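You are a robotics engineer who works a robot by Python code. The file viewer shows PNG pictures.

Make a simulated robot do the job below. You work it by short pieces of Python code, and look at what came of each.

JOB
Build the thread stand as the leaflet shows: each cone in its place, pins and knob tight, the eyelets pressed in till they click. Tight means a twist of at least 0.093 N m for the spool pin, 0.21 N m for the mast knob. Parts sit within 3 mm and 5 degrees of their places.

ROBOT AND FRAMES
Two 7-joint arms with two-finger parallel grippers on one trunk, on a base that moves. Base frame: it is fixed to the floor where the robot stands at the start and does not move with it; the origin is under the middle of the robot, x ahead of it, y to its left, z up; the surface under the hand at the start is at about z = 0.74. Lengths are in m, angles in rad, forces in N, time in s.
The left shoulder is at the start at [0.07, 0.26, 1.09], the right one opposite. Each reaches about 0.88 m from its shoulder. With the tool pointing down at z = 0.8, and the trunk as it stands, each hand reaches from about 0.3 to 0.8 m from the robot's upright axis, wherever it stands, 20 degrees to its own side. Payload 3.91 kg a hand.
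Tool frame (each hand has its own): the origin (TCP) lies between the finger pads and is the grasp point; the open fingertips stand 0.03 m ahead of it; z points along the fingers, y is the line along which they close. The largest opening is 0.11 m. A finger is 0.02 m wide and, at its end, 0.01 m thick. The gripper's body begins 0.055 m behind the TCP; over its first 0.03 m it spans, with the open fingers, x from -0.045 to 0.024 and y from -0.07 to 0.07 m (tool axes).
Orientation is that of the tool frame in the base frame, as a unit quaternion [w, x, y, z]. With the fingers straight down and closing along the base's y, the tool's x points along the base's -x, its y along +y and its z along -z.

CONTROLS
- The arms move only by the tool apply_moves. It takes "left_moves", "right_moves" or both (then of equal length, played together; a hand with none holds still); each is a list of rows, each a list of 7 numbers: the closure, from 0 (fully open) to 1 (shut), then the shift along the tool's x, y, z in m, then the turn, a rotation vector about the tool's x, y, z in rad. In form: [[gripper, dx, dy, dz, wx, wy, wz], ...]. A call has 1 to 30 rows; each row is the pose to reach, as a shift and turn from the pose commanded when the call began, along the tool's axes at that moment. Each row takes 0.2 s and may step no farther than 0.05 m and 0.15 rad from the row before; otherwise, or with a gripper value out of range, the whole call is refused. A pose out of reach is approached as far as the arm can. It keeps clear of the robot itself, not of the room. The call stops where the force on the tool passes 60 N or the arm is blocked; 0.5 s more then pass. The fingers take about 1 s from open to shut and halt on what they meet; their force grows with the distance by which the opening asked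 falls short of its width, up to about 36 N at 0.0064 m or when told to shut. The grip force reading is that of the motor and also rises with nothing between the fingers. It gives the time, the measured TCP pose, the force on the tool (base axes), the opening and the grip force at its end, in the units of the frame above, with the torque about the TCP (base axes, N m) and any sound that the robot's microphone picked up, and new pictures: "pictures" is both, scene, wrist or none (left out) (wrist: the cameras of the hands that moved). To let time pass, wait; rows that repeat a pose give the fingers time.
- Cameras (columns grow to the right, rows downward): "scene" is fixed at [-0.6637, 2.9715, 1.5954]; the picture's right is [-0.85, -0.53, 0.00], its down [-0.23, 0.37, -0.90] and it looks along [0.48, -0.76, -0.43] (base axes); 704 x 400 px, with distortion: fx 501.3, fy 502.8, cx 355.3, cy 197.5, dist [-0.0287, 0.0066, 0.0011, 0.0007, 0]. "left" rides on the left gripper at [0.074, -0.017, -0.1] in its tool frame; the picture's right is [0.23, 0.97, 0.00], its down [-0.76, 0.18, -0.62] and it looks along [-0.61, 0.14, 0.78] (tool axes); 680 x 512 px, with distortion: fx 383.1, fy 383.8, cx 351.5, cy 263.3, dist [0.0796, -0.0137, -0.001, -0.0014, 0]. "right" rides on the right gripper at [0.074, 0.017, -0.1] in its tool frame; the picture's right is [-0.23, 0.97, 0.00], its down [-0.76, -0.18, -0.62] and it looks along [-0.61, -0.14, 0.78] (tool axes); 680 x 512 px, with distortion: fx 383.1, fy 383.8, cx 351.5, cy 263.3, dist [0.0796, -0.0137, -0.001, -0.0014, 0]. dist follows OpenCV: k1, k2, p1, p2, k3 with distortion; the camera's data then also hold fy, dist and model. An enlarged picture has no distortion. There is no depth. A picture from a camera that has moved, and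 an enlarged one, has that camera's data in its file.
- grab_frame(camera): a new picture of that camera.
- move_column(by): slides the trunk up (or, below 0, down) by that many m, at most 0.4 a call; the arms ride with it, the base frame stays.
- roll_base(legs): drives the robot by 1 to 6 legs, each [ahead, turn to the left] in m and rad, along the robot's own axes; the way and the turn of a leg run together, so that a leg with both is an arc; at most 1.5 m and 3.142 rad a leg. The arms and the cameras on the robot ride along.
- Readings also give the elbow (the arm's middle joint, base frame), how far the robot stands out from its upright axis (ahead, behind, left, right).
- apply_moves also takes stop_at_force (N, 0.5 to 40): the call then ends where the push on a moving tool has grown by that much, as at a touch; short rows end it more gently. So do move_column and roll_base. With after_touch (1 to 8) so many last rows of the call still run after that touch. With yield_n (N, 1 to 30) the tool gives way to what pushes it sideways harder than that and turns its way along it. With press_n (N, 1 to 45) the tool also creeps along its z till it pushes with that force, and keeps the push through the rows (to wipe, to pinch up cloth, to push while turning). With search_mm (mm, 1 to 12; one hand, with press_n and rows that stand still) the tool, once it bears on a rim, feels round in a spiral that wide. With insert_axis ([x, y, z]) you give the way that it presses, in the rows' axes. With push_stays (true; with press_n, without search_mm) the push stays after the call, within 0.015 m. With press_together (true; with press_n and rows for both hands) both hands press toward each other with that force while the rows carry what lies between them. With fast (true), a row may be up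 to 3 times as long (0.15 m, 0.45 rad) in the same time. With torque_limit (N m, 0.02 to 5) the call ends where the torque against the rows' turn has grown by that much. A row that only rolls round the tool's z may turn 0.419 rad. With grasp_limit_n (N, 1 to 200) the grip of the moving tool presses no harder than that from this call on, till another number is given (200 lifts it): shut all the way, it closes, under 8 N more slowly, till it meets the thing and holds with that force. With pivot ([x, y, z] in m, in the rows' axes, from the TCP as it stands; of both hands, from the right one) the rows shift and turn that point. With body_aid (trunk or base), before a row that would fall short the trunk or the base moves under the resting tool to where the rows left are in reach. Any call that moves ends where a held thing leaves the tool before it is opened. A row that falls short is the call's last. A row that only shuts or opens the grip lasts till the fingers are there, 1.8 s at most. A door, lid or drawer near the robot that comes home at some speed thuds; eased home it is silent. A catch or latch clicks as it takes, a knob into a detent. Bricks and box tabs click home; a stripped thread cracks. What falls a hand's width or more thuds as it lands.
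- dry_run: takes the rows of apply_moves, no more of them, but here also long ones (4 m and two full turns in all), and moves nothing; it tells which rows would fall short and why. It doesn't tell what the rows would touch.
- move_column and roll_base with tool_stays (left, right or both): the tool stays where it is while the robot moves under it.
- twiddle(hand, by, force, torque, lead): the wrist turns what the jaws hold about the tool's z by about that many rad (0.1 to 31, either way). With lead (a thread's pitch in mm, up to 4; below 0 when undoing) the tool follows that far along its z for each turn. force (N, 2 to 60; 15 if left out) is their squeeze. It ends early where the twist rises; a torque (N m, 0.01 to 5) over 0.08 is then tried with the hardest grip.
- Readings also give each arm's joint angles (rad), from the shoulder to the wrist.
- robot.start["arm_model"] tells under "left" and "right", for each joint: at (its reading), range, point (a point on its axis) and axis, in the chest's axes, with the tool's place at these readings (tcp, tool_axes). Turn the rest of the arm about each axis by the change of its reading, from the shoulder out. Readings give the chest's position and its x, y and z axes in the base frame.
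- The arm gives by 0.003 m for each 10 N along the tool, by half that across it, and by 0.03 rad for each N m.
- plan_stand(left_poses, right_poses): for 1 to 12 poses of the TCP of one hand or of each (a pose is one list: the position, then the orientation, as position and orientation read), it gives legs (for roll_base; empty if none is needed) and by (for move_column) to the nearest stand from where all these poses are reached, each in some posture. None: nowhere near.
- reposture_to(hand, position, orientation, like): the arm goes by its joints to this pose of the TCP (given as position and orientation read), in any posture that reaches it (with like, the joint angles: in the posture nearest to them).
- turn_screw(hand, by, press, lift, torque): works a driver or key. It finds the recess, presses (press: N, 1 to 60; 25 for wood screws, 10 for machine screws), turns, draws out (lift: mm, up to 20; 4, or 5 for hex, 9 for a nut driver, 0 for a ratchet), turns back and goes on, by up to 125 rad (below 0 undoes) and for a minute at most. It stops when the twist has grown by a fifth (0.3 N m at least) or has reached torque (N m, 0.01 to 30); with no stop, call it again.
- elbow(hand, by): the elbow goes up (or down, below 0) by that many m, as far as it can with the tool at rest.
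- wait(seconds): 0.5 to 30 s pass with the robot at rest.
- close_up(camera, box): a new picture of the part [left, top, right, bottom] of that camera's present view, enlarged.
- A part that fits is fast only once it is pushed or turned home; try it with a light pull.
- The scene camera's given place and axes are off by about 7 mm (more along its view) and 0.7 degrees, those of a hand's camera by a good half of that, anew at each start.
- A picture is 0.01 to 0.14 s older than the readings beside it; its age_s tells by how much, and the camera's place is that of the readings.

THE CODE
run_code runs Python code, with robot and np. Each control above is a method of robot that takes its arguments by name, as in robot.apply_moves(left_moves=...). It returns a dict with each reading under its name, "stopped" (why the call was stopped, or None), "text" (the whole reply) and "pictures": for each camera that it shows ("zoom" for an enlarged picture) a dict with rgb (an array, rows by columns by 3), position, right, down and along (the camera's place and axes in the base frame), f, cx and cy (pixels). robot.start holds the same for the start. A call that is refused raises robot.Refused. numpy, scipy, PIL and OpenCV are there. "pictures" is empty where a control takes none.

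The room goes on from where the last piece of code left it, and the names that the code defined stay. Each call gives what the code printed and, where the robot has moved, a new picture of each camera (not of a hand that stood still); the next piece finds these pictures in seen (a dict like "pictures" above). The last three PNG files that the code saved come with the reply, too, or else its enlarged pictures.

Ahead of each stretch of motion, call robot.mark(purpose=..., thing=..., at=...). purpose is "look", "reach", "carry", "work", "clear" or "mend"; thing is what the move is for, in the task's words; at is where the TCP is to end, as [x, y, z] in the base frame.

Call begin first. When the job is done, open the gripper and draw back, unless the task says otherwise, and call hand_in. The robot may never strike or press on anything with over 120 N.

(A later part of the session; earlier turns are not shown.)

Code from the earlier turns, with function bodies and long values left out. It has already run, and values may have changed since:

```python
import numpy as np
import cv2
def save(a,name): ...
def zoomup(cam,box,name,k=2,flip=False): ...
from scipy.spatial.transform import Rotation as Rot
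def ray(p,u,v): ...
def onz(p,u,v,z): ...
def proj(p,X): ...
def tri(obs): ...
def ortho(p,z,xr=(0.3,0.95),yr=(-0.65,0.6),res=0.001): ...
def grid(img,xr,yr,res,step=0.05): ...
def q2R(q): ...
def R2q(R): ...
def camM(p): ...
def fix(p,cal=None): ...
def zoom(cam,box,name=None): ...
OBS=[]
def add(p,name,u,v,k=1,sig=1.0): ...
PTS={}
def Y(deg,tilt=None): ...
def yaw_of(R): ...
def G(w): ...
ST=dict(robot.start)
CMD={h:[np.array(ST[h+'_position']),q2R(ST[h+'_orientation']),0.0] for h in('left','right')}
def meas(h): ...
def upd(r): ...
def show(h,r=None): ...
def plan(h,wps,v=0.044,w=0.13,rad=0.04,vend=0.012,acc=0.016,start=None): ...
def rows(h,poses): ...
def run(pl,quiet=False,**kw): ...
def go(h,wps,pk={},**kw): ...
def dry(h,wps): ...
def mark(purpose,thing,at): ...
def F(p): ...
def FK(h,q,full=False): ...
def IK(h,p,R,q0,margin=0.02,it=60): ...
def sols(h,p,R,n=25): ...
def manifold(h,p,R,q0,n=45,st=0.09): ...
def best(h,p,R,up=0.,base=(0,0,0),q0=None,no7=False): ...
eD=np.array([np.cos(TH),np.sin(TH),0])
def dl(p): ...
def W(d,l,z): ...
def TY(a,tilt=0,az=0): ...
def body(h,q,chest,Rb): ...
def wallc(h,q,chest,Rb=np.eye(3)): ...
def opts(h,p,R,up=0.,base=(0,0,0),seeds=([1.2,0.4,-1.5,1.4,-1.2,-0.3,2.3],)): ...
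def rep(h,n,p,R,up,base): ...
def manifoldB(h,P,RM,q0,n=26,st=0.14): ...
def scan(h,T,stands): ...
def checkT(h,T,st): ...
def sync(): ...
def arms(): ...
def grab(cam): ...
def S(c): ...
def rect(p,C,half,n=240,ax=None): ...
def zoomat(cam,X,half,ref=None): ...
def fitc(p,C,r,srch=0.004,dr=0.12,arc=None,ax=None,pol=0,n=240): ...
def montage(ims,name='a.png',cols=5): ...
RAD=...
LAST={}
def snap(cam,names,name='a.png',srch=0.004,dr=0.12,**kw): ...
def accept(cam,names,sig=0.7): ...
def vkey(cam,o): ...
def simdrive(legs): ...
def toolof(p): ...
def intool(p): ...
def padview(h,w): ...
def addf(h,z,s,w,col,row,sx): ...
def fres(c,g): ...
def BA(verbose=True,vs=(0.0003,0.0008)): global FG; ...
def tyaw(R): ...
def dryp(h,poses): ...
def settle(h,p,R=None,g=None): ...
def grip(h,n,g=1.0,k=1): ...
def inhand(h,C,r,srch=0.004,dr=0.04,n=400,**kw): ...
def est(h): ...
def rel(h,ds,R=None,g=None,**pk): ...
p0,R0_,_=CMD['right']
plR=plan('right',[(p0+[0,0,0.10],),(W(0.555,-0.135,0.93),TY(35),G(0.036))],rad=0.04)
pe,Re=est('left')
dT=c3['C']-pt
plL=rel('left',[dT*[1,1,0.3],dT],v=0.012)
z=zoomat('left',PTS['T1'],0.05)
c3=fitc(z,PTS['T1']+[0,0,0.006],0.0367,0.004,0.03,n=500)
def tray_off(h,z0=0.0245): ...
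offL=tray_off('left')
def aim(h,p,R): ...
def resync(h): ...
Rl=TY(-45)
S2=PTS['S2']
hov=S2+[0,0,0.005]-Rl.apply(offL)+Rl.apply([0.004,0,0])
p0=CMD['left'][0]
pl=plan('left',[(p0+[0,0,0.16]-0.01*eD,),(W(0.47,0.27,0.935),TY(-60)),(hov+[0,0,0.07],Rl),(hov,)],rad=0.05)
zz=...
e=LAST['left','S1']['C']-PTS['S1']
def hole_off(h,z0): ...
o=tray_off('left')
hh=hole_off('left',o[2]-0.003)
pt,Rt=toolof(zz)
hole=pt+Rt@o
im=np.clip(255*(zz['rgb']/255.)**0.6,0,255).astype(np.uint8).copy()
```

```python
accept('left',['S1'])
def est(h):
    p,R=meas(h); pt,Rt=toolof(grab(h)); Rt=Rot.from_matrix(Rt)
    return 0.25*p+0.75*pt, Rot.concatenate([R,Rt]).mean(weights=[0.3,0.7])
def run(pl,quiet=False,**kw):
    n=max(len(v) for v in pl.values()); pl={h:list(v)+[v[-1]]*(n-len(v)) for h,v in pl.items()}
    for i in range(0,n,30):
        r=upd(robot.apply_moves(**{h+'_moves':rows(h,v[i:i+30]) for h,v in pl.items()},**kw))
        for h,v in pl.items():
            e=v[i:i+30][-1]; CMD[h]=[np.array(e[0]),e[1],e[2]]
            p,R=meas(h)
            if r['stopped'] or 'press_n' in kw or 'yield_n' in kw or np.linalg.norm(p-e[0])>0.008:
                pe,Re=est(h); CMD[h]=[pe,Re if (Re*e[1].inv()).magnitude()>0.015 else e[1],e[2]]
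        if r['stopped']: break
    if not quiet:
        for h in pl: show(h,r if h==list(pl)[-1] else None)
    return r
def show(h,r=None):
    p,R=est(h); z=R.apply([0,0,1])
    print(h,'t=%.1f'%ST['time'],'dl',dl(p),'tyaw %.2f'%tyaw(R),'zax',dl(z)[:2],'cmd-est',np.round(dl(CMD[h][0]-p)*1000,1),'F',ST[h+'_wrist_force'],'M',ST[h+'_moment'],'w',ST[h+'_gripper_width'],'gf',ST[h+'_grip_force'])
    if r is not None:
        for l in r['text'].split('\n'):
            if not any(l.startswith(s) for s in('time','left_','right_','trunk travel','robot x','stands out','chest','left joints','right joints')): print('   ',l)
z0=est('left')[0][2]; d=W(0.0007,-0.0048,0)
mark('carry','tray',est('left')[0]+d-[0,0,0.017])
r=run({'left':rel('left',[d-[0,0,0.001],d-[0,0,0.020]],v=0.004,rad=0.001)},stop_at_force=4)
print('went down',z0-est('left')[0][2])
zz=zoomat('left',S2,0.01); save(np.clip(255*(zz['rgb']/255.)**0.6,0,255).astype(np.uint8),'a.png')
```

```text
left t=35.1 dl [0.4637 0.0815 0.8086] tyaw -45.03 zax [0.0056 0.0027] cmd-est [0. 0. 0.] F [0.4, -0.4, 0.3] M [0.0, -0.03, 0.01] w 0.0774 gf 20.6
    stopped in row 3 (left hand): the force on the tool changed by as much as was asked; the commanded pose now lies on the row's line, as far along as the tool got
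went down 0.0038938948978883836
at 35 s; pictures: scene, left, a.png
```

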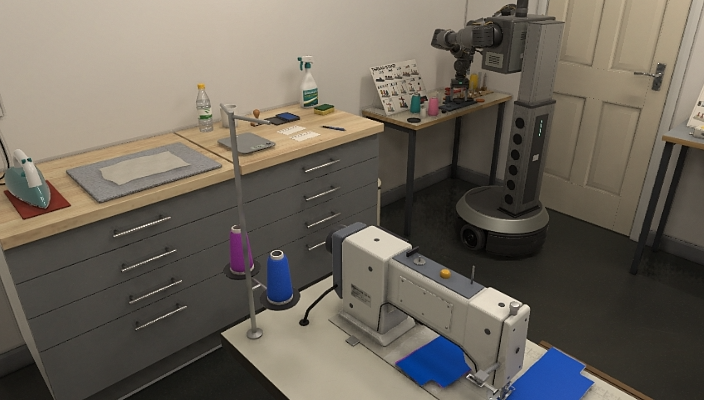

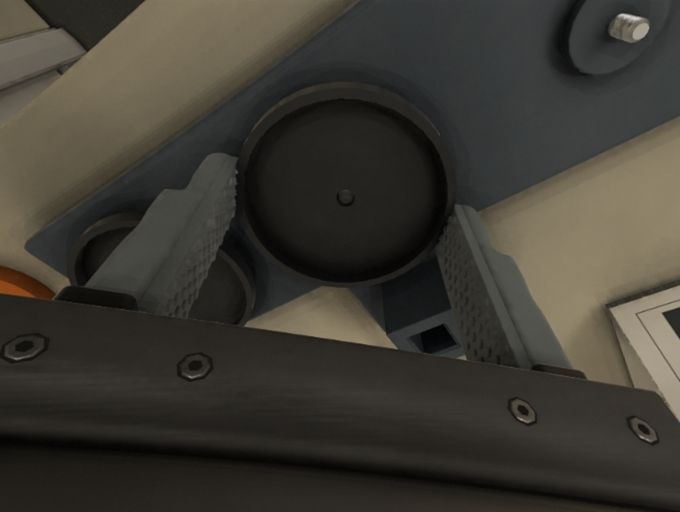

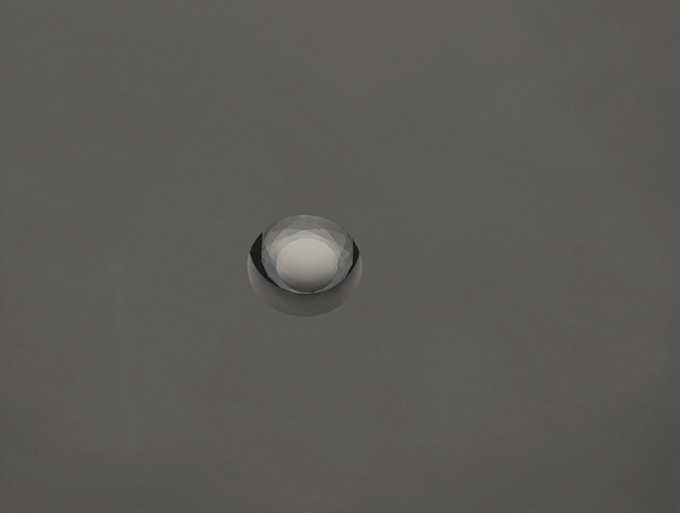

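```python
z0=est('left')[0][2]; d=CMD['left'][1].apply([-0.0013,0.0001,0])
r=run({'left':rel('left',[d+[0,0,0.0003],d-[0,0,0.016]],v=0.003,rad=0.0003)},stop_at_force=4)
print('went down',z0-est('left')[0][2])
zz=zoomat('left',S2,0.01); save(np.clip(255*(zz['rgb']/255.)**0.6,0,255).astype(np.uint8),'a.png')
```

```text
left t=37.1 dl [0.4659 0.0793 0.7954] tyaw -45.09 zax [0.0036 0.0028] cmd-est [0. 0. 0.] F [-0.9, 0.6, 0.2] M [0.01, 0.03, -0.04] w 0.0774 gf 20.5
    stopped in row 6 (left hand): the force on the tool changed by as much as was asked; the commanded pose now lies on the row's line, as far along as the tool got
went down 0.013215999245229426
at 37 s; pictures: scene, left, a.png
```

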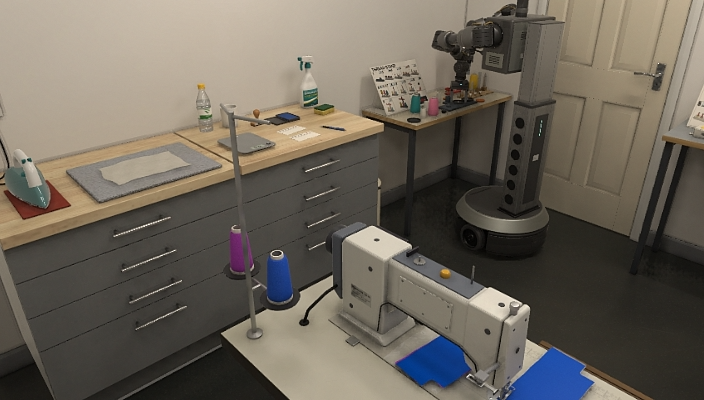

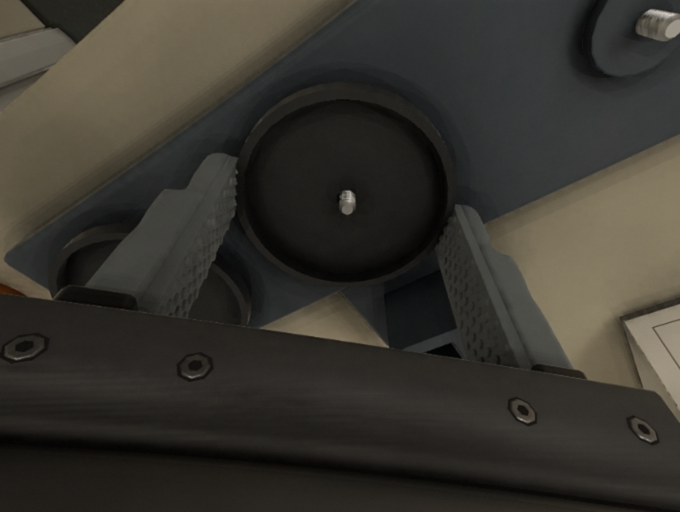

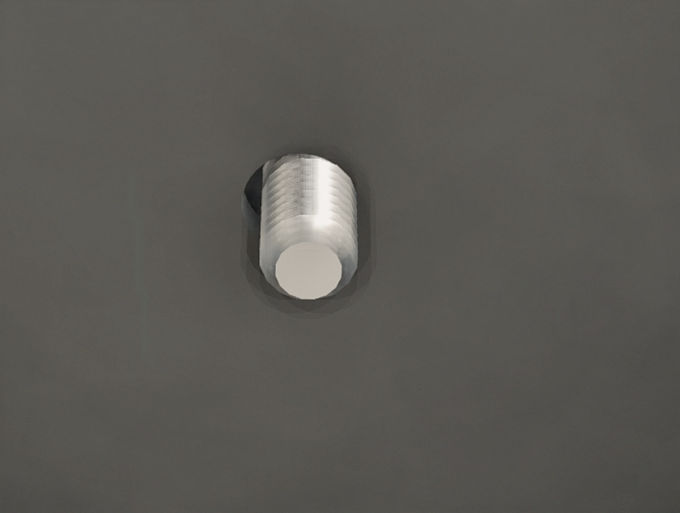

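```python
snap('left',['S2'],'c.png',srch=0.003,dr=0.06); accept('left',['S2'])
ZPRI={'B2':(0.7622,0.0005)}
T=PTS['T2']; p0,R0_,_=CMD['left']
pl=plan('left',[(p0+[0,0,0.13],None,G(0.096)),(W(0.45,0.48,0.93),),([T[0],T[1],0.87],),([T[0],T[1],0.80],)],rad=0.05)
if dryp('left',pl):
    mark('clear','tray',p0+[0,0,0.13]); run({'left':[(p0,R0_,G(0.09))]},quiet=True)
    pl=plan('left',[(p0+[0,0,0.13],None,G(0.096)),(W(0.45,0.48,0.93),),([T[0],T[1],0.87],),([T[0],T[1],0.80],)],rad=0.05)
    mark('reach','tray',[T[0],T[1],0.7735]); run({'left':pl})
    z=zoomat('left',T,0.05); c3=fitc(z,T+[0,0,0.0055],0.0365,0.005,0.03,n=500); print(dl(c3['C']),c3['r'],c3['share'],dl(toolof(z)[0]))
```

```text
left S2 dl [0.464  0.0816 0.7752] diff mm [-0.15 -2.17] r 1.97 rms 0.01 share 0.89
left every row is in reach
left t=41.7 dl [0.4462 0.5387 0.7998] tyaw -45.04 zax [0.0027 0.0048] cmd-est [ 0.4 -0.6  0.2] F [0.1, 0.0, -0.7] M [-0.02, 0.0, 0.0] w 0.0954 gf 0.1
[0.446  0.5377 0.7494] 0.03689578667364388 0.9777777777777777 [0.446  0.5387 0.8002]
at 42 s; pictures: scene, left, c.png
```

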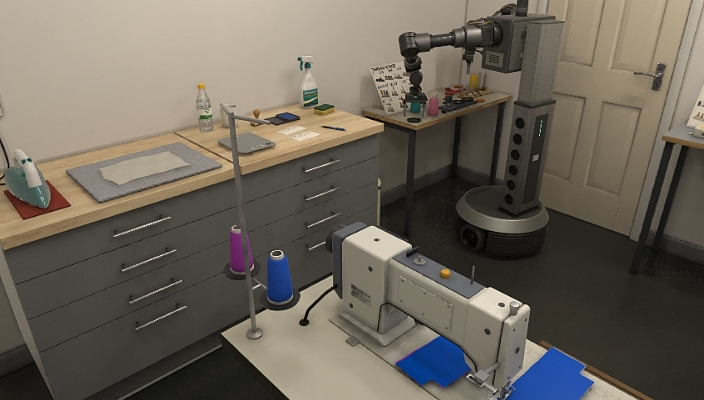

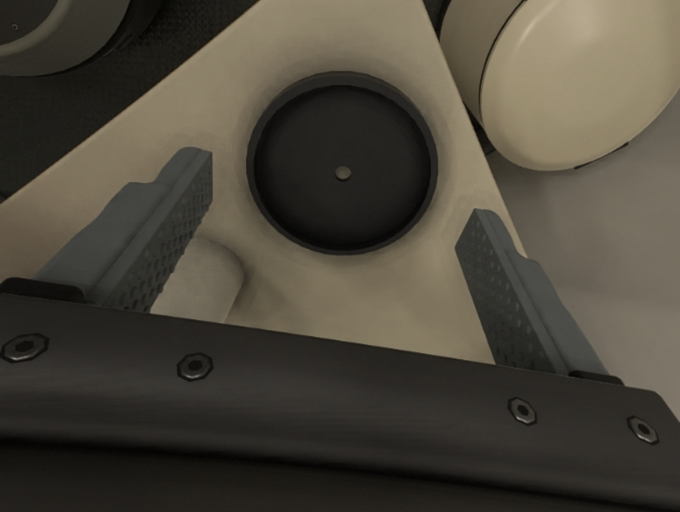

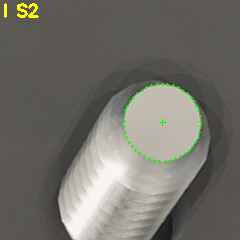

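```python
pe,Re=est('left'); dT=c3['C']-toolof(c3['p'])[0]; dT[2]=0.7733-pe[2]
run({'left':rel('left',[dT],v=0.012)}); grip('left',20)
offL=tray_off('left')
Rl=TY(-45); S1=PTS['S1']+W(0,-0.001,-0.0008); hov=S1+[0,0,0.004]-Rl.apply(offL)+Rl.apply([0.0025,0,0]); p0=CMD['left'][0]
pl=plan('left',[(p0+[0,0,0.16],),(W(0.46,0.25,0.935),),(hov+[0,0,0.07],Rl),(hov,)],rad=0.05)
if dryp('left',pl):
    mark('carry','tray',hov); run({'left':pl})
    zz=zoomat('left',S1,0.007); o=tray_off('left'); pt,Rt=toolof(zz); hole=pt+Rt@o; print('stud-hole',dl(S1-hole)*1000)
    def mark_circle(z,X,r,name,k=3,half=110):
        im=np.clip(255*(z['rgb']/255.)**0.6,0,255).astype(np.uint8); c=np.rint(proj(F(z),X)).astype(int); x0=max(0,c[0]-half); y0=max(0,c[1]-half)
        im=cv2.resize(im[y0:y0+2*half,x0:x0+2*half],None,fx=k,fy=k,interpolation=cv2.INTER_CUBIC)
        for a in np.radians(np.arange(0,360,15)):
            u,v=(proj(F(z),X+r*np.array([np.cos(a),np.sin(a),0]))-[x0,y0]+.5)*k-.5; cv2.circle(im,(int(round(u)),int(round(v))),1,(0,255,0),-1)
        save(im,name); return lambda u,v:onz(F(z),(u+.5)/k-.5+x0,(v+.5)/k-.5+y0,X[2])
    back=mark_circle(zz,S1,0.002,'a.png')
```

```text
left t=42.6 dl [0.4476 0.5373 0.7738] tyaw -45.06 zax [0.0037 0.0043] cmd-est [-1.1 -0.2 -0.3] F [0.6, 0.4, 0.7] M [0.06, -0.01, -0.01] w 0.0954 gf 0.1
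left t=44.0 dl [0.4474 0.5373 0.7735] tyaw -45.07 zax [0.0031 0.0037] cmd-est [-0.9 -0.2  0. ] F [-0.5, 0.7, 0.0] M [0.0, 0.03, 0.02] w 0.0766 gf 17.7
tray in hand [ 0.0004 -0.0002  0.0233] 0.03685218244906003 0.9111111111111111
left every row is in reach
left t=47.7 dl [0.464  0.1852 0.8098] tyaw -45.14 zax [0.0038 0.0042] cmd-est [-0.7 -0.9  1. ] F [0.1, -0.1, -0.1] M [0.0, 0.0, -0.01] w 0.0765 gf 17.1
tray in hand [ 0.0003 -0.0002  0.0234] 0.036841171893357616 0.9111111111111111
stud-hole [ 0.5874 -1.9633 -3.316 ]
at 48 s; pictures: scene, left, a.png
```

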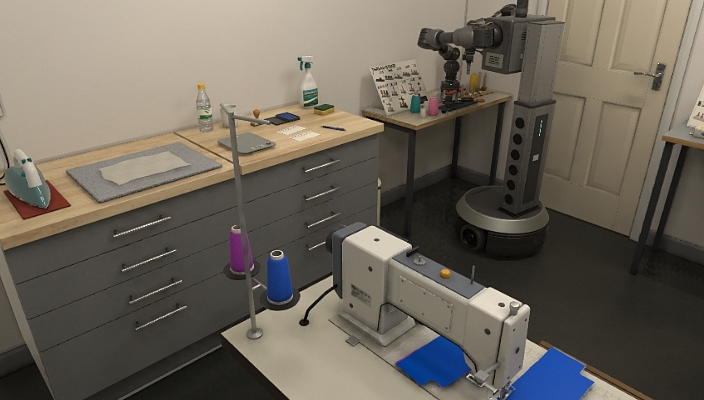

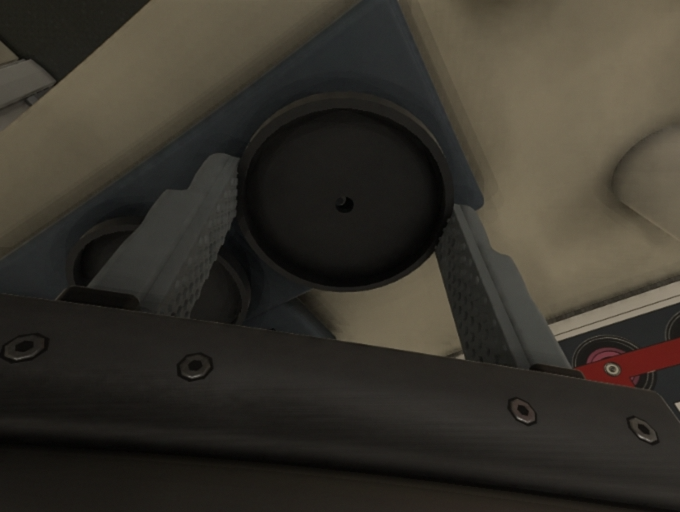

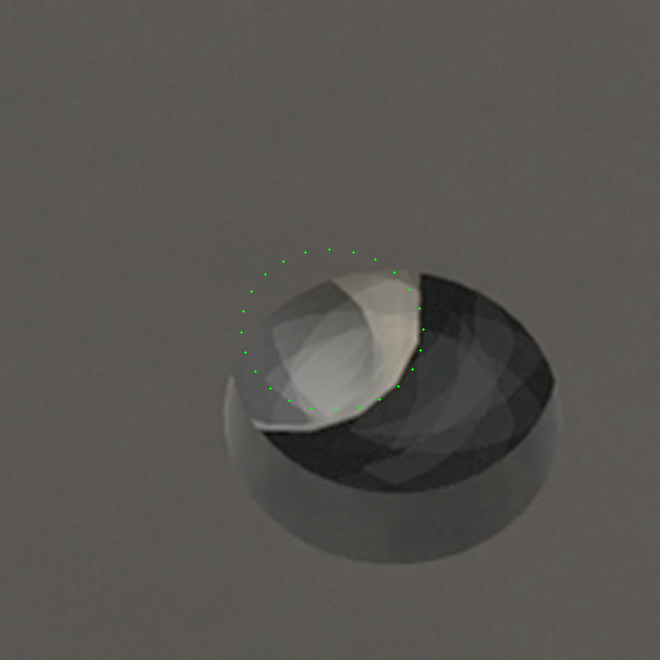

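```python
X=back(283,344); d=X-hole; print(dl(d)*1000); d[2]=0
z0=est('left')[0][2]
mark('carry','tray',est('left')[0]+d-[0,0,0.016])
r=run({'left':rel('left',[d,d-[0,0,0.019]],v=0.003,rad=0.0005)},stop_at_force=4)
print('went down',z0-est('left')[0][2])
zz=zoomat('left',S1,0.01); save(np.clip(255*(zz['rgb']/255.)**0.6,0,255).astype(np.uint8),'a.png')
```

```text
[ 0.3002 -3.0583 -3.316 ]
left t=50.0 dl [0.4633 0.1825 0.795 ] tyaw -45.01 zax [0.0048 0.0032] cmd-est [0. 0. 0.] F [1.2, 0.2, 0.5] M [0.0, -0.04, 0.01] w 0.0765 gf 16.9
    stopped in row 8 (left hand): the force on the tool changed by as much as was asked; the commanded pose now lies on the row's line, as far along as the tool got
went down 0.014716305585618095
at 50 s; pictures: scene, left, a.png
```

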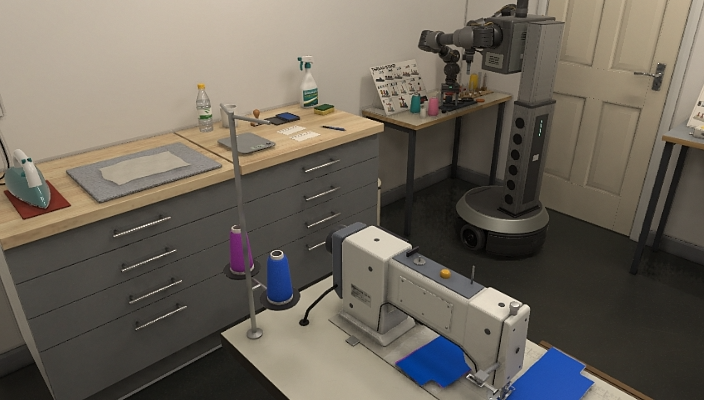

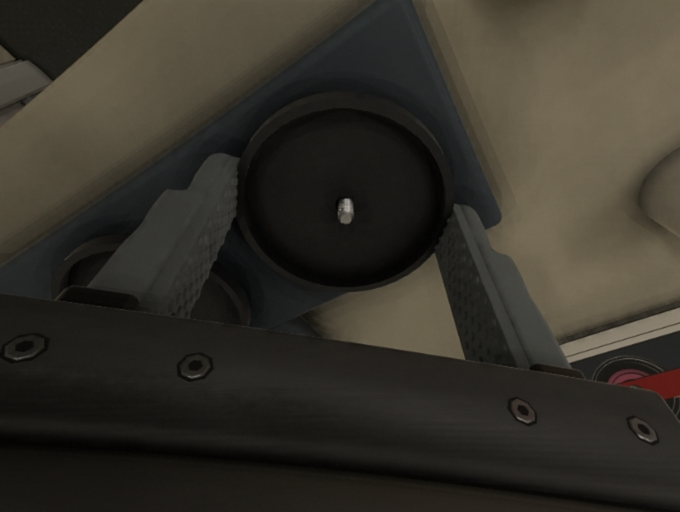

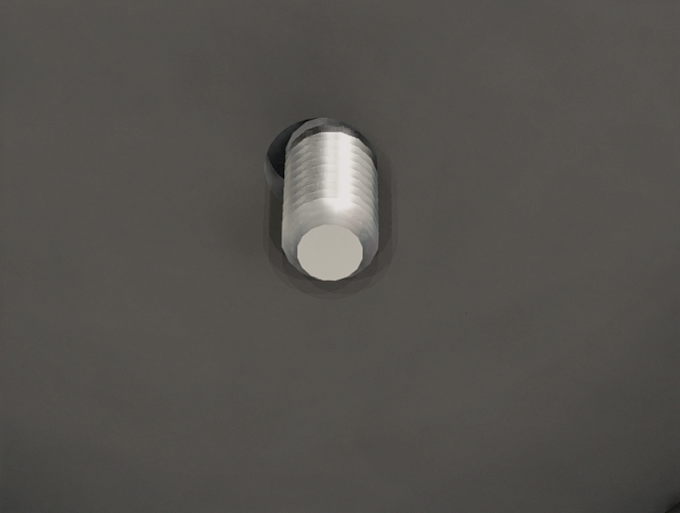

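```python
snap('left',['S1'],'c.png',srch=0.003,dr=0.06); accept('left',['S1'])
p0,R0_,_=CMD['left']; park=W(0.456,0.44,0.95)
mark('clear','tray',park); run({'left':[(p0,R0_,G(0.09))]},quiet=True)
pl=plan('left',[(p0+[0,0,0.14],None,G(0.09)),(park,TY(-90,20,-90),G(0.07))],rad=0.06)
if dryp('left',pl): run({'left':pl}); arms()
for n in('N1','N2','N3'): RAD[n]=0.004
snap('left',['S1','S2','S3','N1','N2','N3','pink'],'a.png',srch=0.004,dr=0.1)
snap('right',['N1','N2','N3','S3','A1','A3','P1'],'b.png',srch=0.004,dr=0.1)
```

```text
left S1 dl [0.4638 0.1826 0.7752] diff mm [-0.87 -1.04] r 1.97 rms 0.01 share 0.91
left every row is in reach
left t=53.4 dl [0.4546 0.4404 0.9517] tyaw -90.02 zax [-0.0027 -0.342 ] cmd-est [ 1.4 -0.4 -1.7] F [-0.2, 0.0, -0.3] M [-0.03, 0.01, -0.01] w 0.0702 gf 0.1
left q [1.7, 1.206, -1.88, 2.241, -1.073, 0.054, 1.182] elbow dl [0.3352 0.7322 1.2461] tcp dl [0.4549 0.4407 0.9511]
right q [1.745, 0.375, -2.075, 1.456, -1.148, 0.208, 1.878] elbow dl [ 0.3759 -0.2652  1.2835] tcp dl [ 0.5574 -0.1349  0.9301]
chest [0.0531, 0.1671, 1.2344] base [0.0519, 0.1701, -0.401] out [0.644, 0.284, 0.676, 0.455]
left S1 dl [0.4644 0.1826 0.7752] diff mm [-0.23 -1.01] r 2.04 rms 0.02 share 0.76
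left S2 dl [0.4639 0.0826 0.7752] diff mm [-0.25 -1.12] r 2.05 rms 0.02 share 0.74
left S3 dl [ 0.4633 -0.0173  0.7752] diff mm [-0.24 -1.25] r 2.06 rms 0.02 share 0.60
left N1 dl [ 0.5813 -0.1251  0.833 ] diff mm [ 0.34 -3.28] r 3.81 rms 0.06 share 0.40
left N2 dl [ 0.5802 -0.1728  0.833 ] diff mm [-0.21  3.84] r 3.99 rms 0.05 share 0.48
left N3 dl [ 0.582  -0.2306  0.833 ] diff mm [2.37 0.58] r 4.06 rms 0.07 share 0.42
left pink dl [0.4437 0.3657 0.856 ] diff mm [-0.36 -0.94] r 13.50 rms 0.02 share 0.86
right N1 dl [ 0.5804 -0.1227  0.833 ] diff mm [-0.59 -0.84] r 3.92 rms 0.04 share 0.72
right N2 dl [ 0.5795 -0.1775  0.833 ] diff mm [-0.83 -0.86] r 3.92 rms 0.05 share 0.71
right N3 dl [ 0.5787 -0.2323  0.833 ] diff mm [-0.93 -1.05] r 3.90 rms 0.03 share 0.80
right S3 dl [ 0.4631 -0.0176  0.7752] diff mm [-0.49 -1.55] r 1.99 rms 0.01 share 1.00
right A1 dl [ 0.6642 -0.0773  0.7619] diff mm [-1.46 -1.35] r 4.34 rms 0.02 share 0.99
right A3 dl [ 0.6631 -0.276   0.7619] diff mm [-1.41 -0.59] r 4.33 rms 0.03 share 0.88
right P1 dl [ 0.6104 -0.0046  0.7499] diff mm [-1.14 -1.47] r 28.76 rms 0.04 share 0.79
at 53 s; pictures: scene, left, c.png, a.png, b.png
```

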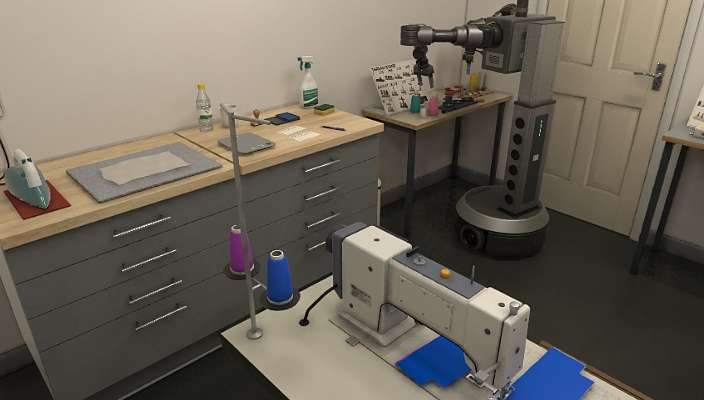

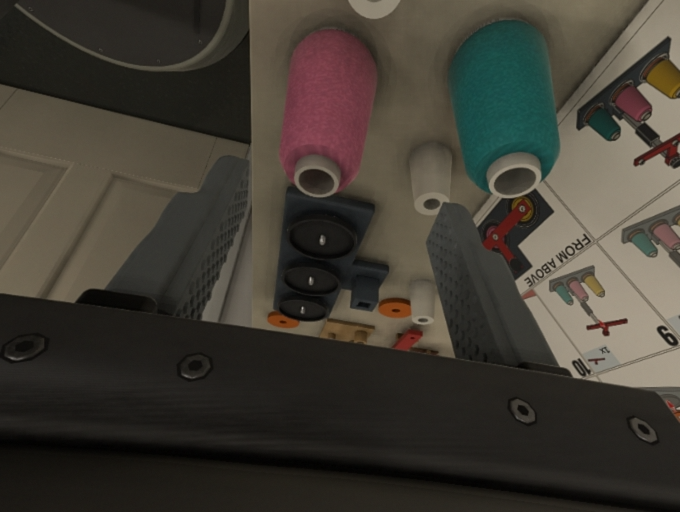

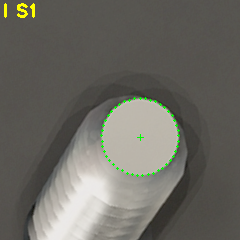

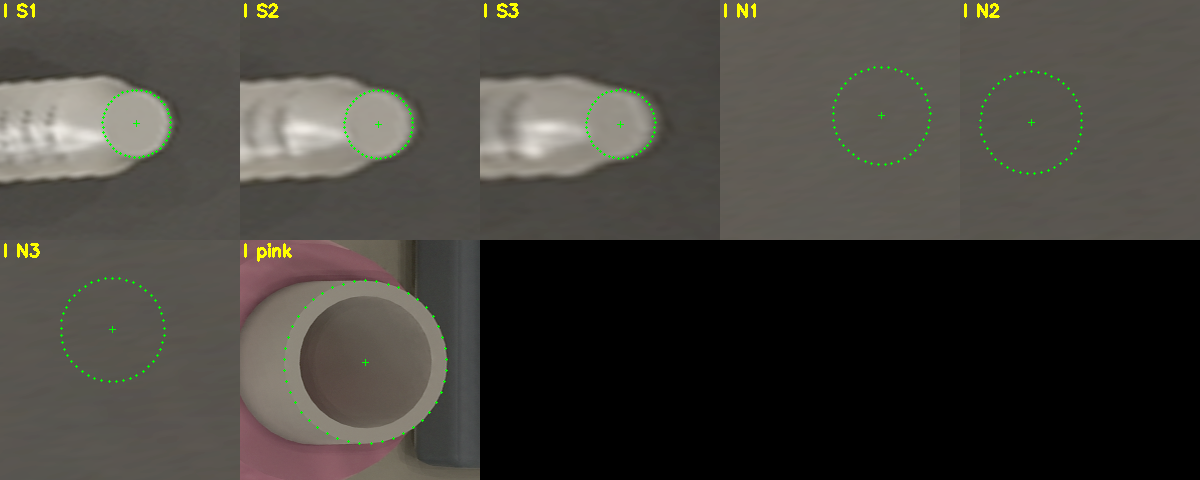

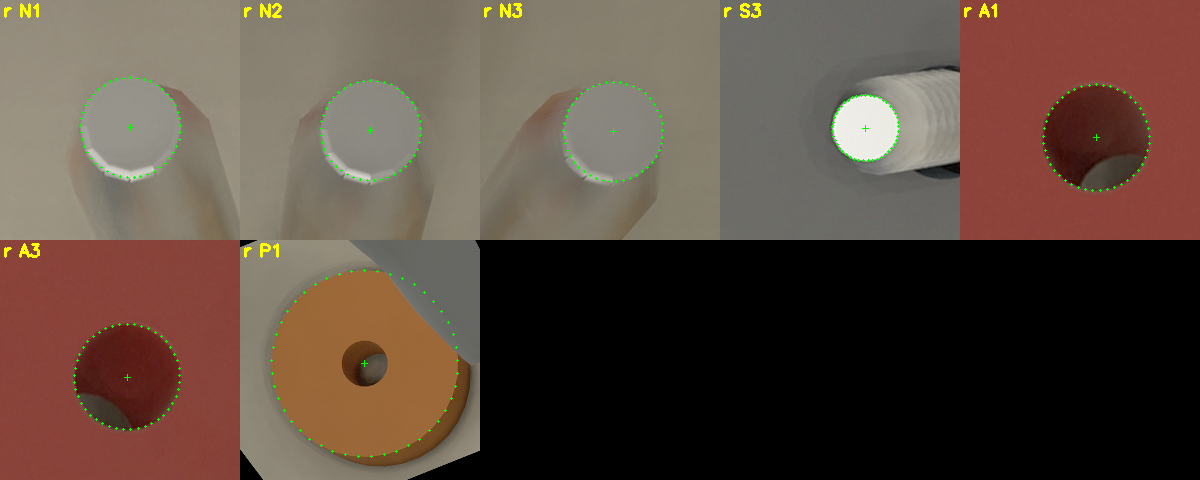

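```python
accept('left',['S1','S2','S3','pink']); accept('right',['N1','N2','N3','S3','A1','A3','P1'])
for n in('N1','N2','N3'): RAD[n]=0.0039
for o in OBS:
    if o['name'][0] in 'NS' and o['cam']=='scene': o['sig']*=2
BA(verbose=['S1','S2','S3','B2','N1','N2','N3','pink','P1','H1','H2','H3'],vs=(0.0005,0.0012))
def goal(h,p,R):
    """commanded position that should bring the true TCP to p, from the present error"""
    pe,Re=est(h); return np.array(p)+0.5*(CMD[h][0]-pe)
def near(h,c,X):
    """the point of the ray to the fitted circle c that is nearest to the world point X, in the tool frame"""
    pe,Re=est(h); Xt=Re.inv().apply(X-pe); o,d=ray(F(intool(c['p'])),*c['uv']); return o+d*((Xt-o)@d),Xt
N=PTS['N1']; show('right')
pl=plan('right',[(N+[0,0,0.055],TY(50),G(0.03)),(N+[0,0,-0.008],)],rad=0.025,v=0.03)
if dryp('right',pl):
    mark('reach','spool pin',pl[-1][0]); run({'right':pl}); arms()
    snap('right',['N1'],'a.png',srch=0.003,dr=0.05); print(near('right',LAST['right','N1'],N))
```

```text
left [ 2.6   0.47  2.56 -1.34 -1.68  1.08] +- [0.2 0.3 0.6 1.1 1.  1. ]
right [5.62 1.18 0.02 8.88 1.3  2.4 ] +- [0.3 0.4 0.6 1.5 1.3 1. ]
scene [-0.84 -2.79  0.51  1.49 -3.3  -4.3 ] +- [3.4 3.  7.5 1.7 1.7 2.2]
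view rms [0.52 0.35 0.28 0.71 0.45 0.4 ] finger [ 9.7754  0.9077 30.3757] fres 0.75
B2 dl [0.4637 0.0831 0.7627] +- [0.3 0.3 0.5] l0.06 r0.10 l0.05 r0.06
H1 dl [0.4546 0.4471 0.7958] +- [0.4 0.4 0.6] s0.24 l1.11 l0.02 l0.01
H2 dl [0.5447 0.3042 0.7958] +- [0.4 0.3 0.6] s0.08 l0.30 l0.09 l0.06 l0.04
H3 dl [0.6262 0.0739 0.7958] +- [0.4 0.3 0.6] s0.19 r0.34 r0.04 r0.04 l0.02 r0.02 r0.01 r0.04
N1 dl [ 0.581  -0.1224  0.833 ] +- [0.5 0.3 0.9] s0.21 r0.46 r0.03
N2 dl [ 0.5802 -0.1774  0.833 ] +- [0.5 0.4 0.9] s0.39 r0.09 r0.00
N3 dl [ 0.5795 -0.2324  0.833 ] +- [0.5 0.5 0.9] s0.13 r0.44 r0.02
P1 dl [ 0.6113 -0.0039  0.7496] +- [0.4 0.3 0.7] r0.33 r0.04 r0.01 r0.03 r0.03
S1 dl [0.4643 0.183  0.7748] +- [0.3 0.3 0.5] s0.29 l0.01 r0.01 l0.01 l0.02 l0.03
S2 dl [0.4638 0.083  0.7748] +- [0.3 0.3 0.5] s0.24 l0.04 r0.02 l0.04 l0.02
S3 dl [ 0.4633 -0.017   0.7748] +- [0.4 0.3 0.5] s0.24 l0.03 r0.02 l0.04 r0.03
pink dl [0.4435 0.3663 0.8559] +- [0.3 0.3 0.5] s0.16 l0.02 l0.02
right t=53.4 dl [ 0.5566 -0.1357  0.9305] tyaw 35.09 zax [ 0.0029 -0.0004] cmd-est [-1.6  0.7 -0.5] F [0.4, 0.1, 0.6] M [0.0, 0.0, 0.02] w 0.0356 gf 0.0
right every row is in reach
right t=55.7 dl [ 0.5832 -0.1226  0.8271] tyaw 50.19 zax [ 0.0005 -0.0008] cmd-est [-2.3  0.2 -2. ] F [0.4, 0.7, 0.5] M [0.02, -0.01, 0.01] w 0.033 gf 0.2
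left q [1.7, 1.204, -1.88, 2.243, -1.073, 0.052, 1.183] elbow dl [0.3352 0.7322 1.2461] tcp dl [0.4547 0.4405 0.9512]
right q [1.546, 0.234, -2.168, 1.15, -1.004, 0.211, 1.515] elbow dl [ 0.397  -0.215   1.2096] tcp dl [ 0.5829 -0.1224  0.8267]
chest [0.053, 0.1671, 1.2344] base [0.0519, 0.1701, -0.401] out [0.673, 0.284, 0.676, 0.407]
right N1 dl [ 0.5807 -0.1223  0.833 ] diff mm [-0.32  0.08] r 3.92 rms 0.04 share 0.73
(array([ 0.0014,  0.0023, -0.0058]), array([ 0.0013,  0.0019, -0.006 ]))
at 56 s; pictures: scene, right, a.png
```

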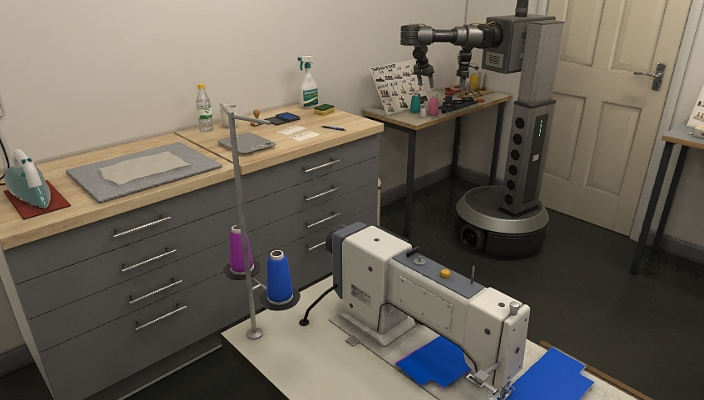

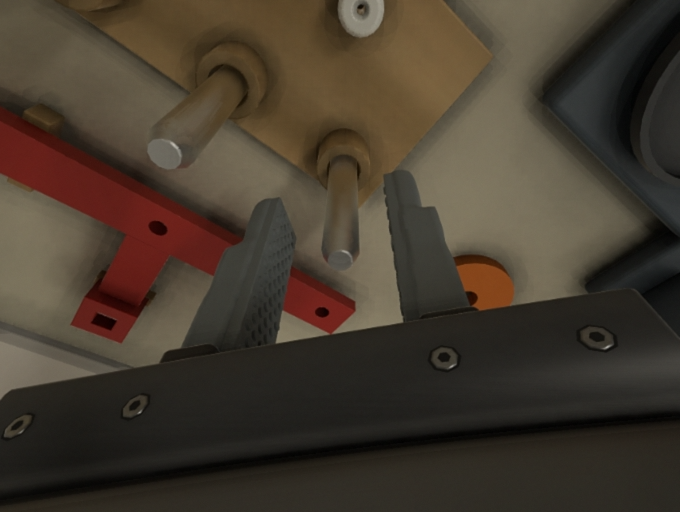

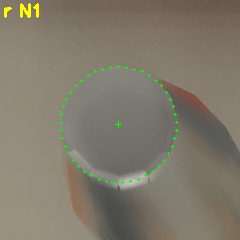

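```python
accept('right',['N1']); snap('right',['N2'],'b.png',srch=0.003,dr=0.05); accept('right',['N2'])
ze=zoom('right',[310,0,420,82],'c.png')
d=CMD['right'][1].apply([0.0014,0.0023,0]); p0,R0_,_=CMD['right']
run({'right':[(p0+d,R0_,G(0.022)),(p0+d,R0_,G(0.02))]},quiet=True)
snap('right',['N1'],'a.png',srch=0.003,dr=0.05); print(near('right',LAST['right','N1'],N))
```

```text
right N2 dl [ 0.5799 -0.1774  0.833 ] diff mm [-0.32 -0.03] r 3.92 rms 0.03 share 0.73
right N1 dl [ 0.5822 -0.1212  0.833 ] diff mm [1.21 1.13] r 3.97 rms 0.04 share 0.74
(array([ 0.0002, -0.0002, -0.0062]), array([ 0.0009, -0.0003, -0.0057]))
at 57 s; pictures: scene, right, b.png, c.png, a.png
```

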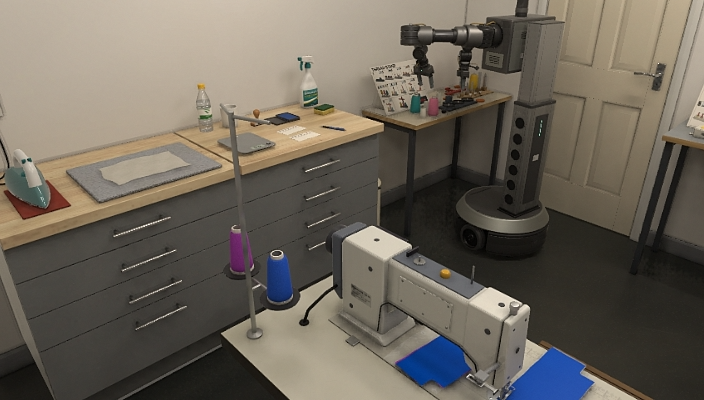

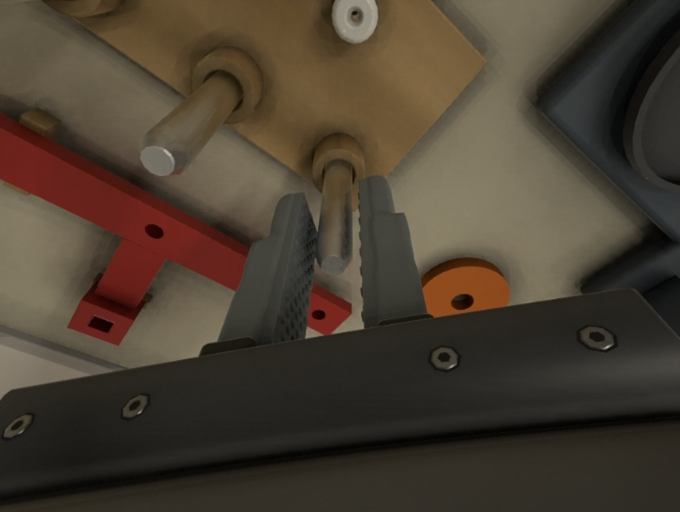

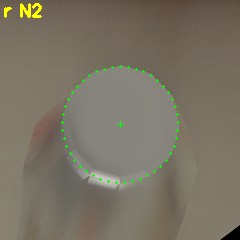

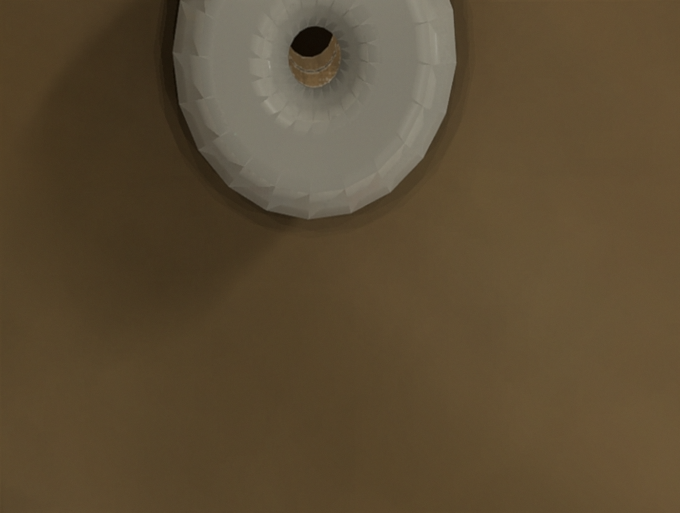

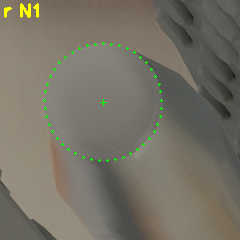

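```python
accept('right',['N1'])
grip('right',200)
p0=CMD['right'][0]; e0=CMD['right'][0]-est('right')[0]; S3=PTS['S3']
hov=S3+[0,0,0.0805+0.02]+0.7*e0
pl=plan('right',[(p0+[0,0,0.075],),(hov+[0,0,0.025],TY(75)),(hov,)],rad=0.025,v=0.035)
if dryp('right',pl):
    mark('carry','spool pin',hov); run({'right':pl}); arms()
    zr=zoomat('right',S3+[0,0,0.008],0.014); save(np.clip(255*(zr['rgb']/255.)**0.7,0,255).astype(np.uint8),'a.png')
    zl=zoomat('left',S3+[0,0,0.012],0.03); save(np.clip(255*(zl['rgb']/255.)**0.7,0,255).astype(np.uint8),'b.png')
    zsn=zoomat('scene',S3+[0,0,0.04],0.05); save(cv2.resize(zsn['rgb'][100:300,252:452],None,fx=4,fy=4,interpolation=cv2.INTER_CUBIC),'c.png')
```

```text
right t=57.5 dl [ 0.5816 -0.1213  0.8272] tyaw 50.17 zax [ 0.0002 -0.0006] cmd-est [-3.3 -0.7 -2.2] F [0.8, -0.5, -0.3] M [-0.02, 0.01, 0.0] w 0.011 gf 36.1
right every row is in reach
right t=59.7 dl [ 0.4603 -0.0177  0.8734] tyaw 74.90 zax [0.0051 0.0017] cmd-est [0.6 0.1 0.4] F [0.8, -1.0, -0.6] M [0.01, -0.01, -0.01] w 0.011 gf 36.1
left q [1.747, 1.201, -1.93, 2.246, -1.058, 0.061, 1.19] elbow dl [0.3388 0.731  1.2493] tcp dl [0.4548 0.4405 0.951 ]
right q [1.677, 0.229, -2.1, 1.824, -1.056, -0.024, 1.663] elbow dl [ 0.3972 -0.2116  1.2553] tcp dl [ 0.4605 -0.0169  0.8732]
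chest [0.0524, 0.1674, 1.2316] base [0.052, 0.1701, -0.401] out [0.532, 0.284, 0.676, 0.388]
at 60 s; pictures: scene, right, a.png, b.png, c.png
```

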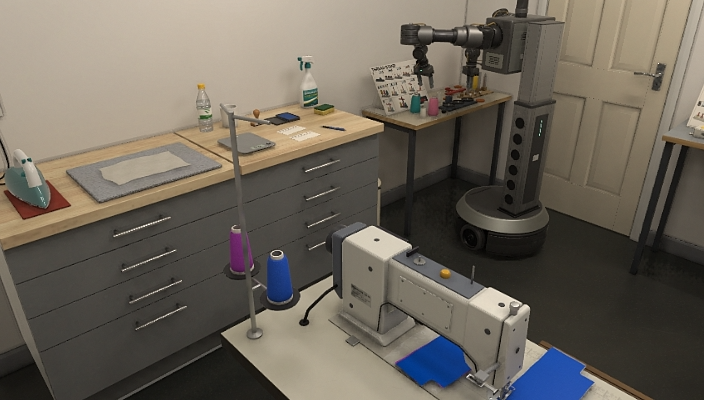

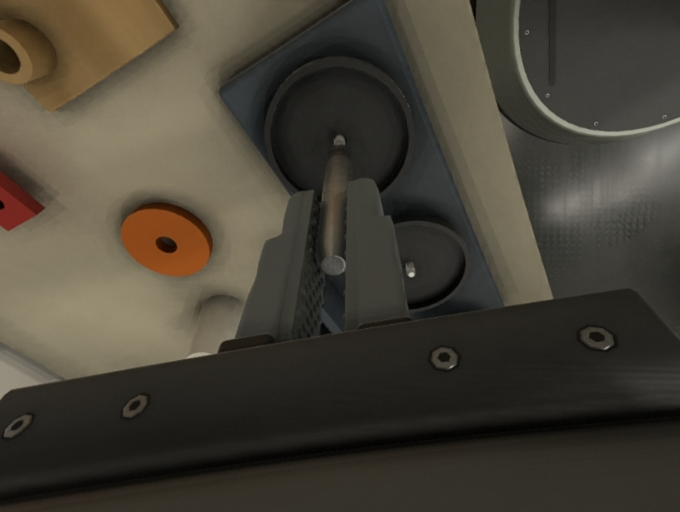

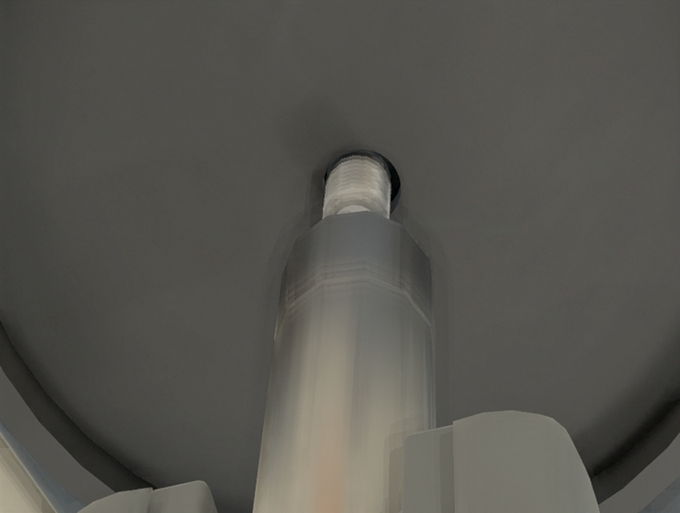

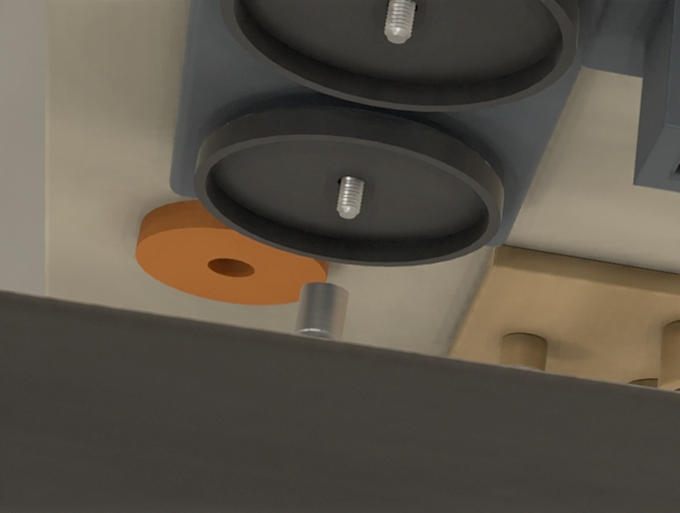

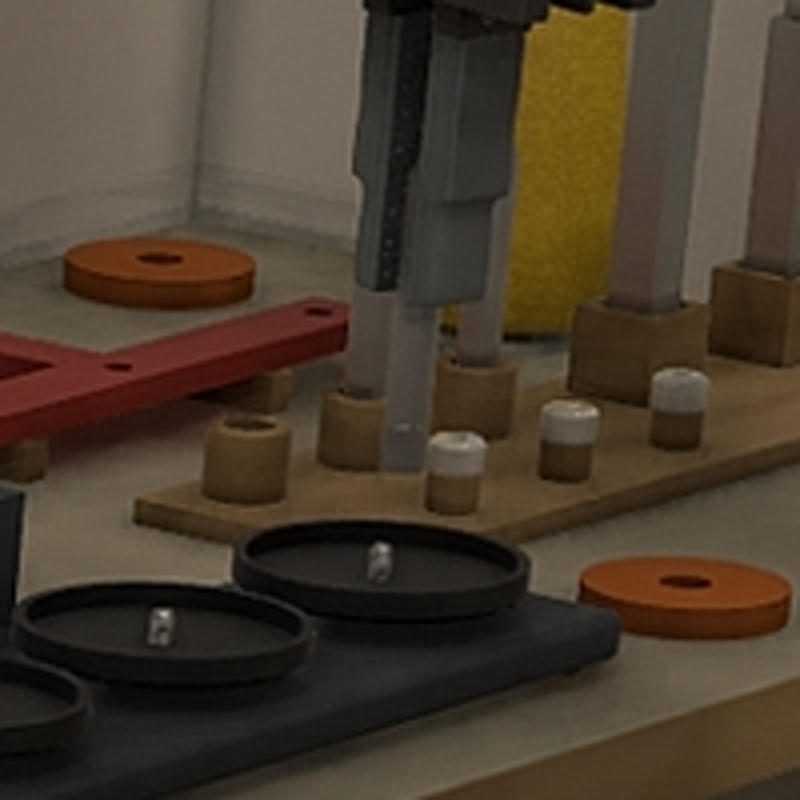

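```python
def azim(p,X): v=dl(F(p)['position']-X); return np.degrees(np.arctan2(v[1],v[0]))
def dtri(items,X0,sz=0.003):
    """items: (fit of the moving point, world offset seen on a fixed point in the same picture, weight)"""
    A=np.zeros((3,3)); b=np.zeros(3)
    for c,e,w in items:
        o,d=ray(F(c['p']),*c['uv']); M=(np.eye(3)-np.outer(d,d))*w; A+=M; b+=M@(o-e)
    A[2,2]+=(0.0003/sz)**2; b[2]+=(0.0003/sz)**2*X0[2]
    return np.linalg.solve(A,b)
def pin_vs_stud(S_,L=0.0805,ref=None,cams=('right','left')):
    pe,Re=est('right'); B=pe+Re.apply([0,0,L]); items=[]; ims=[]
    for cam in cams:
        z=zoomat(cam,(B+S_)/2,0.02); a=azim(z,B)
        cb=fitc(z,B,0.0059,0.003,0.03,arc=(a-70,a+70))
        Rf=S_ if cam=='left' or ref is None else ref
        z2=zoomat(cam,Rf,0.007); cs=fitc(z2,Rf,0.002,0.002,0.04,pol=-1)
        e=cs['C']-Rf; print(cam,'pin',dl(cb['C']),'r %.2f sh %.2f'%(cb['r']*1e3,cb['share']),'stud err',np.round(dl(e)*1e3,2),'sh %.2f'%cs['share'])
        items.append((cb,e,1.0)); ims+=[cb['ov'],cs['ov']]
    X=dtri(items,B); montage(ims,'a.png',4); print('pin end',dl(X),'in tool',Re.inv().apply(X-pe),'stud-pin mm',np.round(dl(S_-X)*1e3,2)); return S_-X
d=pin_vs_stud(S3,ref=PTS['S2'])
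```

```text
right pin [ 0.461  -0.0176  0.7929] r 6.06 sh 0.55 stud err [-0.63  0.94  0.  ] sh 1.00
left pin [ 0.4639 -0.016   0.7929] r 5.67 sh 0.30 stud err [-0.05 -0.73  0.  ] sh 0.60
pin end [ 0.463  -0.018   0.7915] in tool [-0.0001 -0.0023  0.0818] stud-pin mm [  0.26   0.98 -16.77]
at 60 s; pictures: a.png
```

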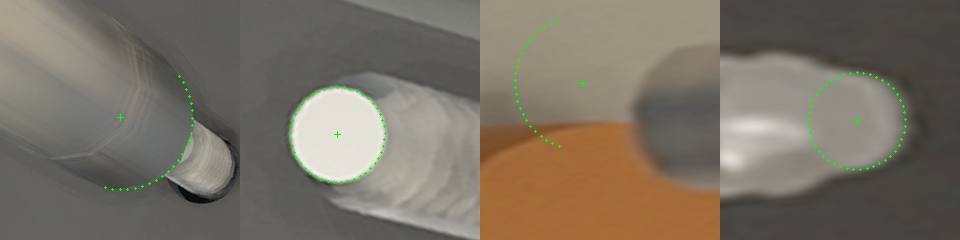

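```python
d=pin_vs_stud(S3,L=0.0768,ref=PTS['S2'])
```

```text
right pin [ 0.4602 -0.019   0.7966] r 5.92 sh 0.57 stud err [-0.63  0.94  0.  ] sh 1.00
left pin [ 0.4608 -0.0171  0.7966] r 5.85 sh 0.94 stud err [-0.06 -0.72  0.  ] sh 0.60
pin end [ 0.461  -0.0195  0.7954] in tool [ 0.0018 -0.0008  0.078 ] stud-pin mm [  2.24   2.43 -20.58]
at 60 s; pictures: a.png
```

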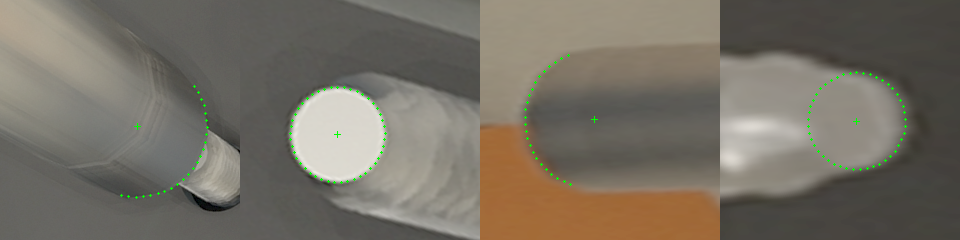

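```python
print('check on S3',dl(onz(F(zr),353.5,226,S3[2])-S3)*1000)
z0=est('right')[0][2]; dd=d*[1,1,0]
mark('carry','spool pin',est('right')[0]+d)
r=run({'right':rel('right',[dd-[0,0,0.008],dd-[0,0,0.026]],v=0.005,rad=0.004,vend=0.003)},stop_at_force=3)
print('went down',z0-est('right')[0][2])
def pinpics(S_,k=2):
    zr=zoomat('right',S_,0.014); zl=zoomat('left',S_+[0,0,0.002],0.03); ims=[]
    for z,hf in((zr,130),(zl,65)):
        c=np.rint(proj(F(z),S_-[0,0,0.003])).astype(int); im=z['rgb'][max(0,c[1]-hf):c[1]+hf,max(0,c[0]-hf):c[0]+hf]
        ims.append(cv2.resize(np.clip(255*(im/255.)**0.7,0,255).astype(np.uint8),None,fx=260/hf,fy=260/hf,interpolation=cv2.INTER_CUBIC))
    montage(ims,'b.png')
pinpics(S3)
```

```text
check on S3 [-0.4363  1.0244  0.    ]
right t=61.6 dl [ 0.464  -0.015   0.8529] tyaw 74.87 zax [ 0.004  -0.0002] cmd-est [0. 0. 0.] F [0.0, 0.4, 0.0] M [-0.02, 0.01, 0.04] w 0.011 gf 36.0
    stopped in row 6 (right hand): the force on the tool changed by as much as was asked; the commanded pose now lies on the row's line, as far along as the tool got
went down 0.0204588863545625
at 62 s; pictures: scene, right, b.png
```

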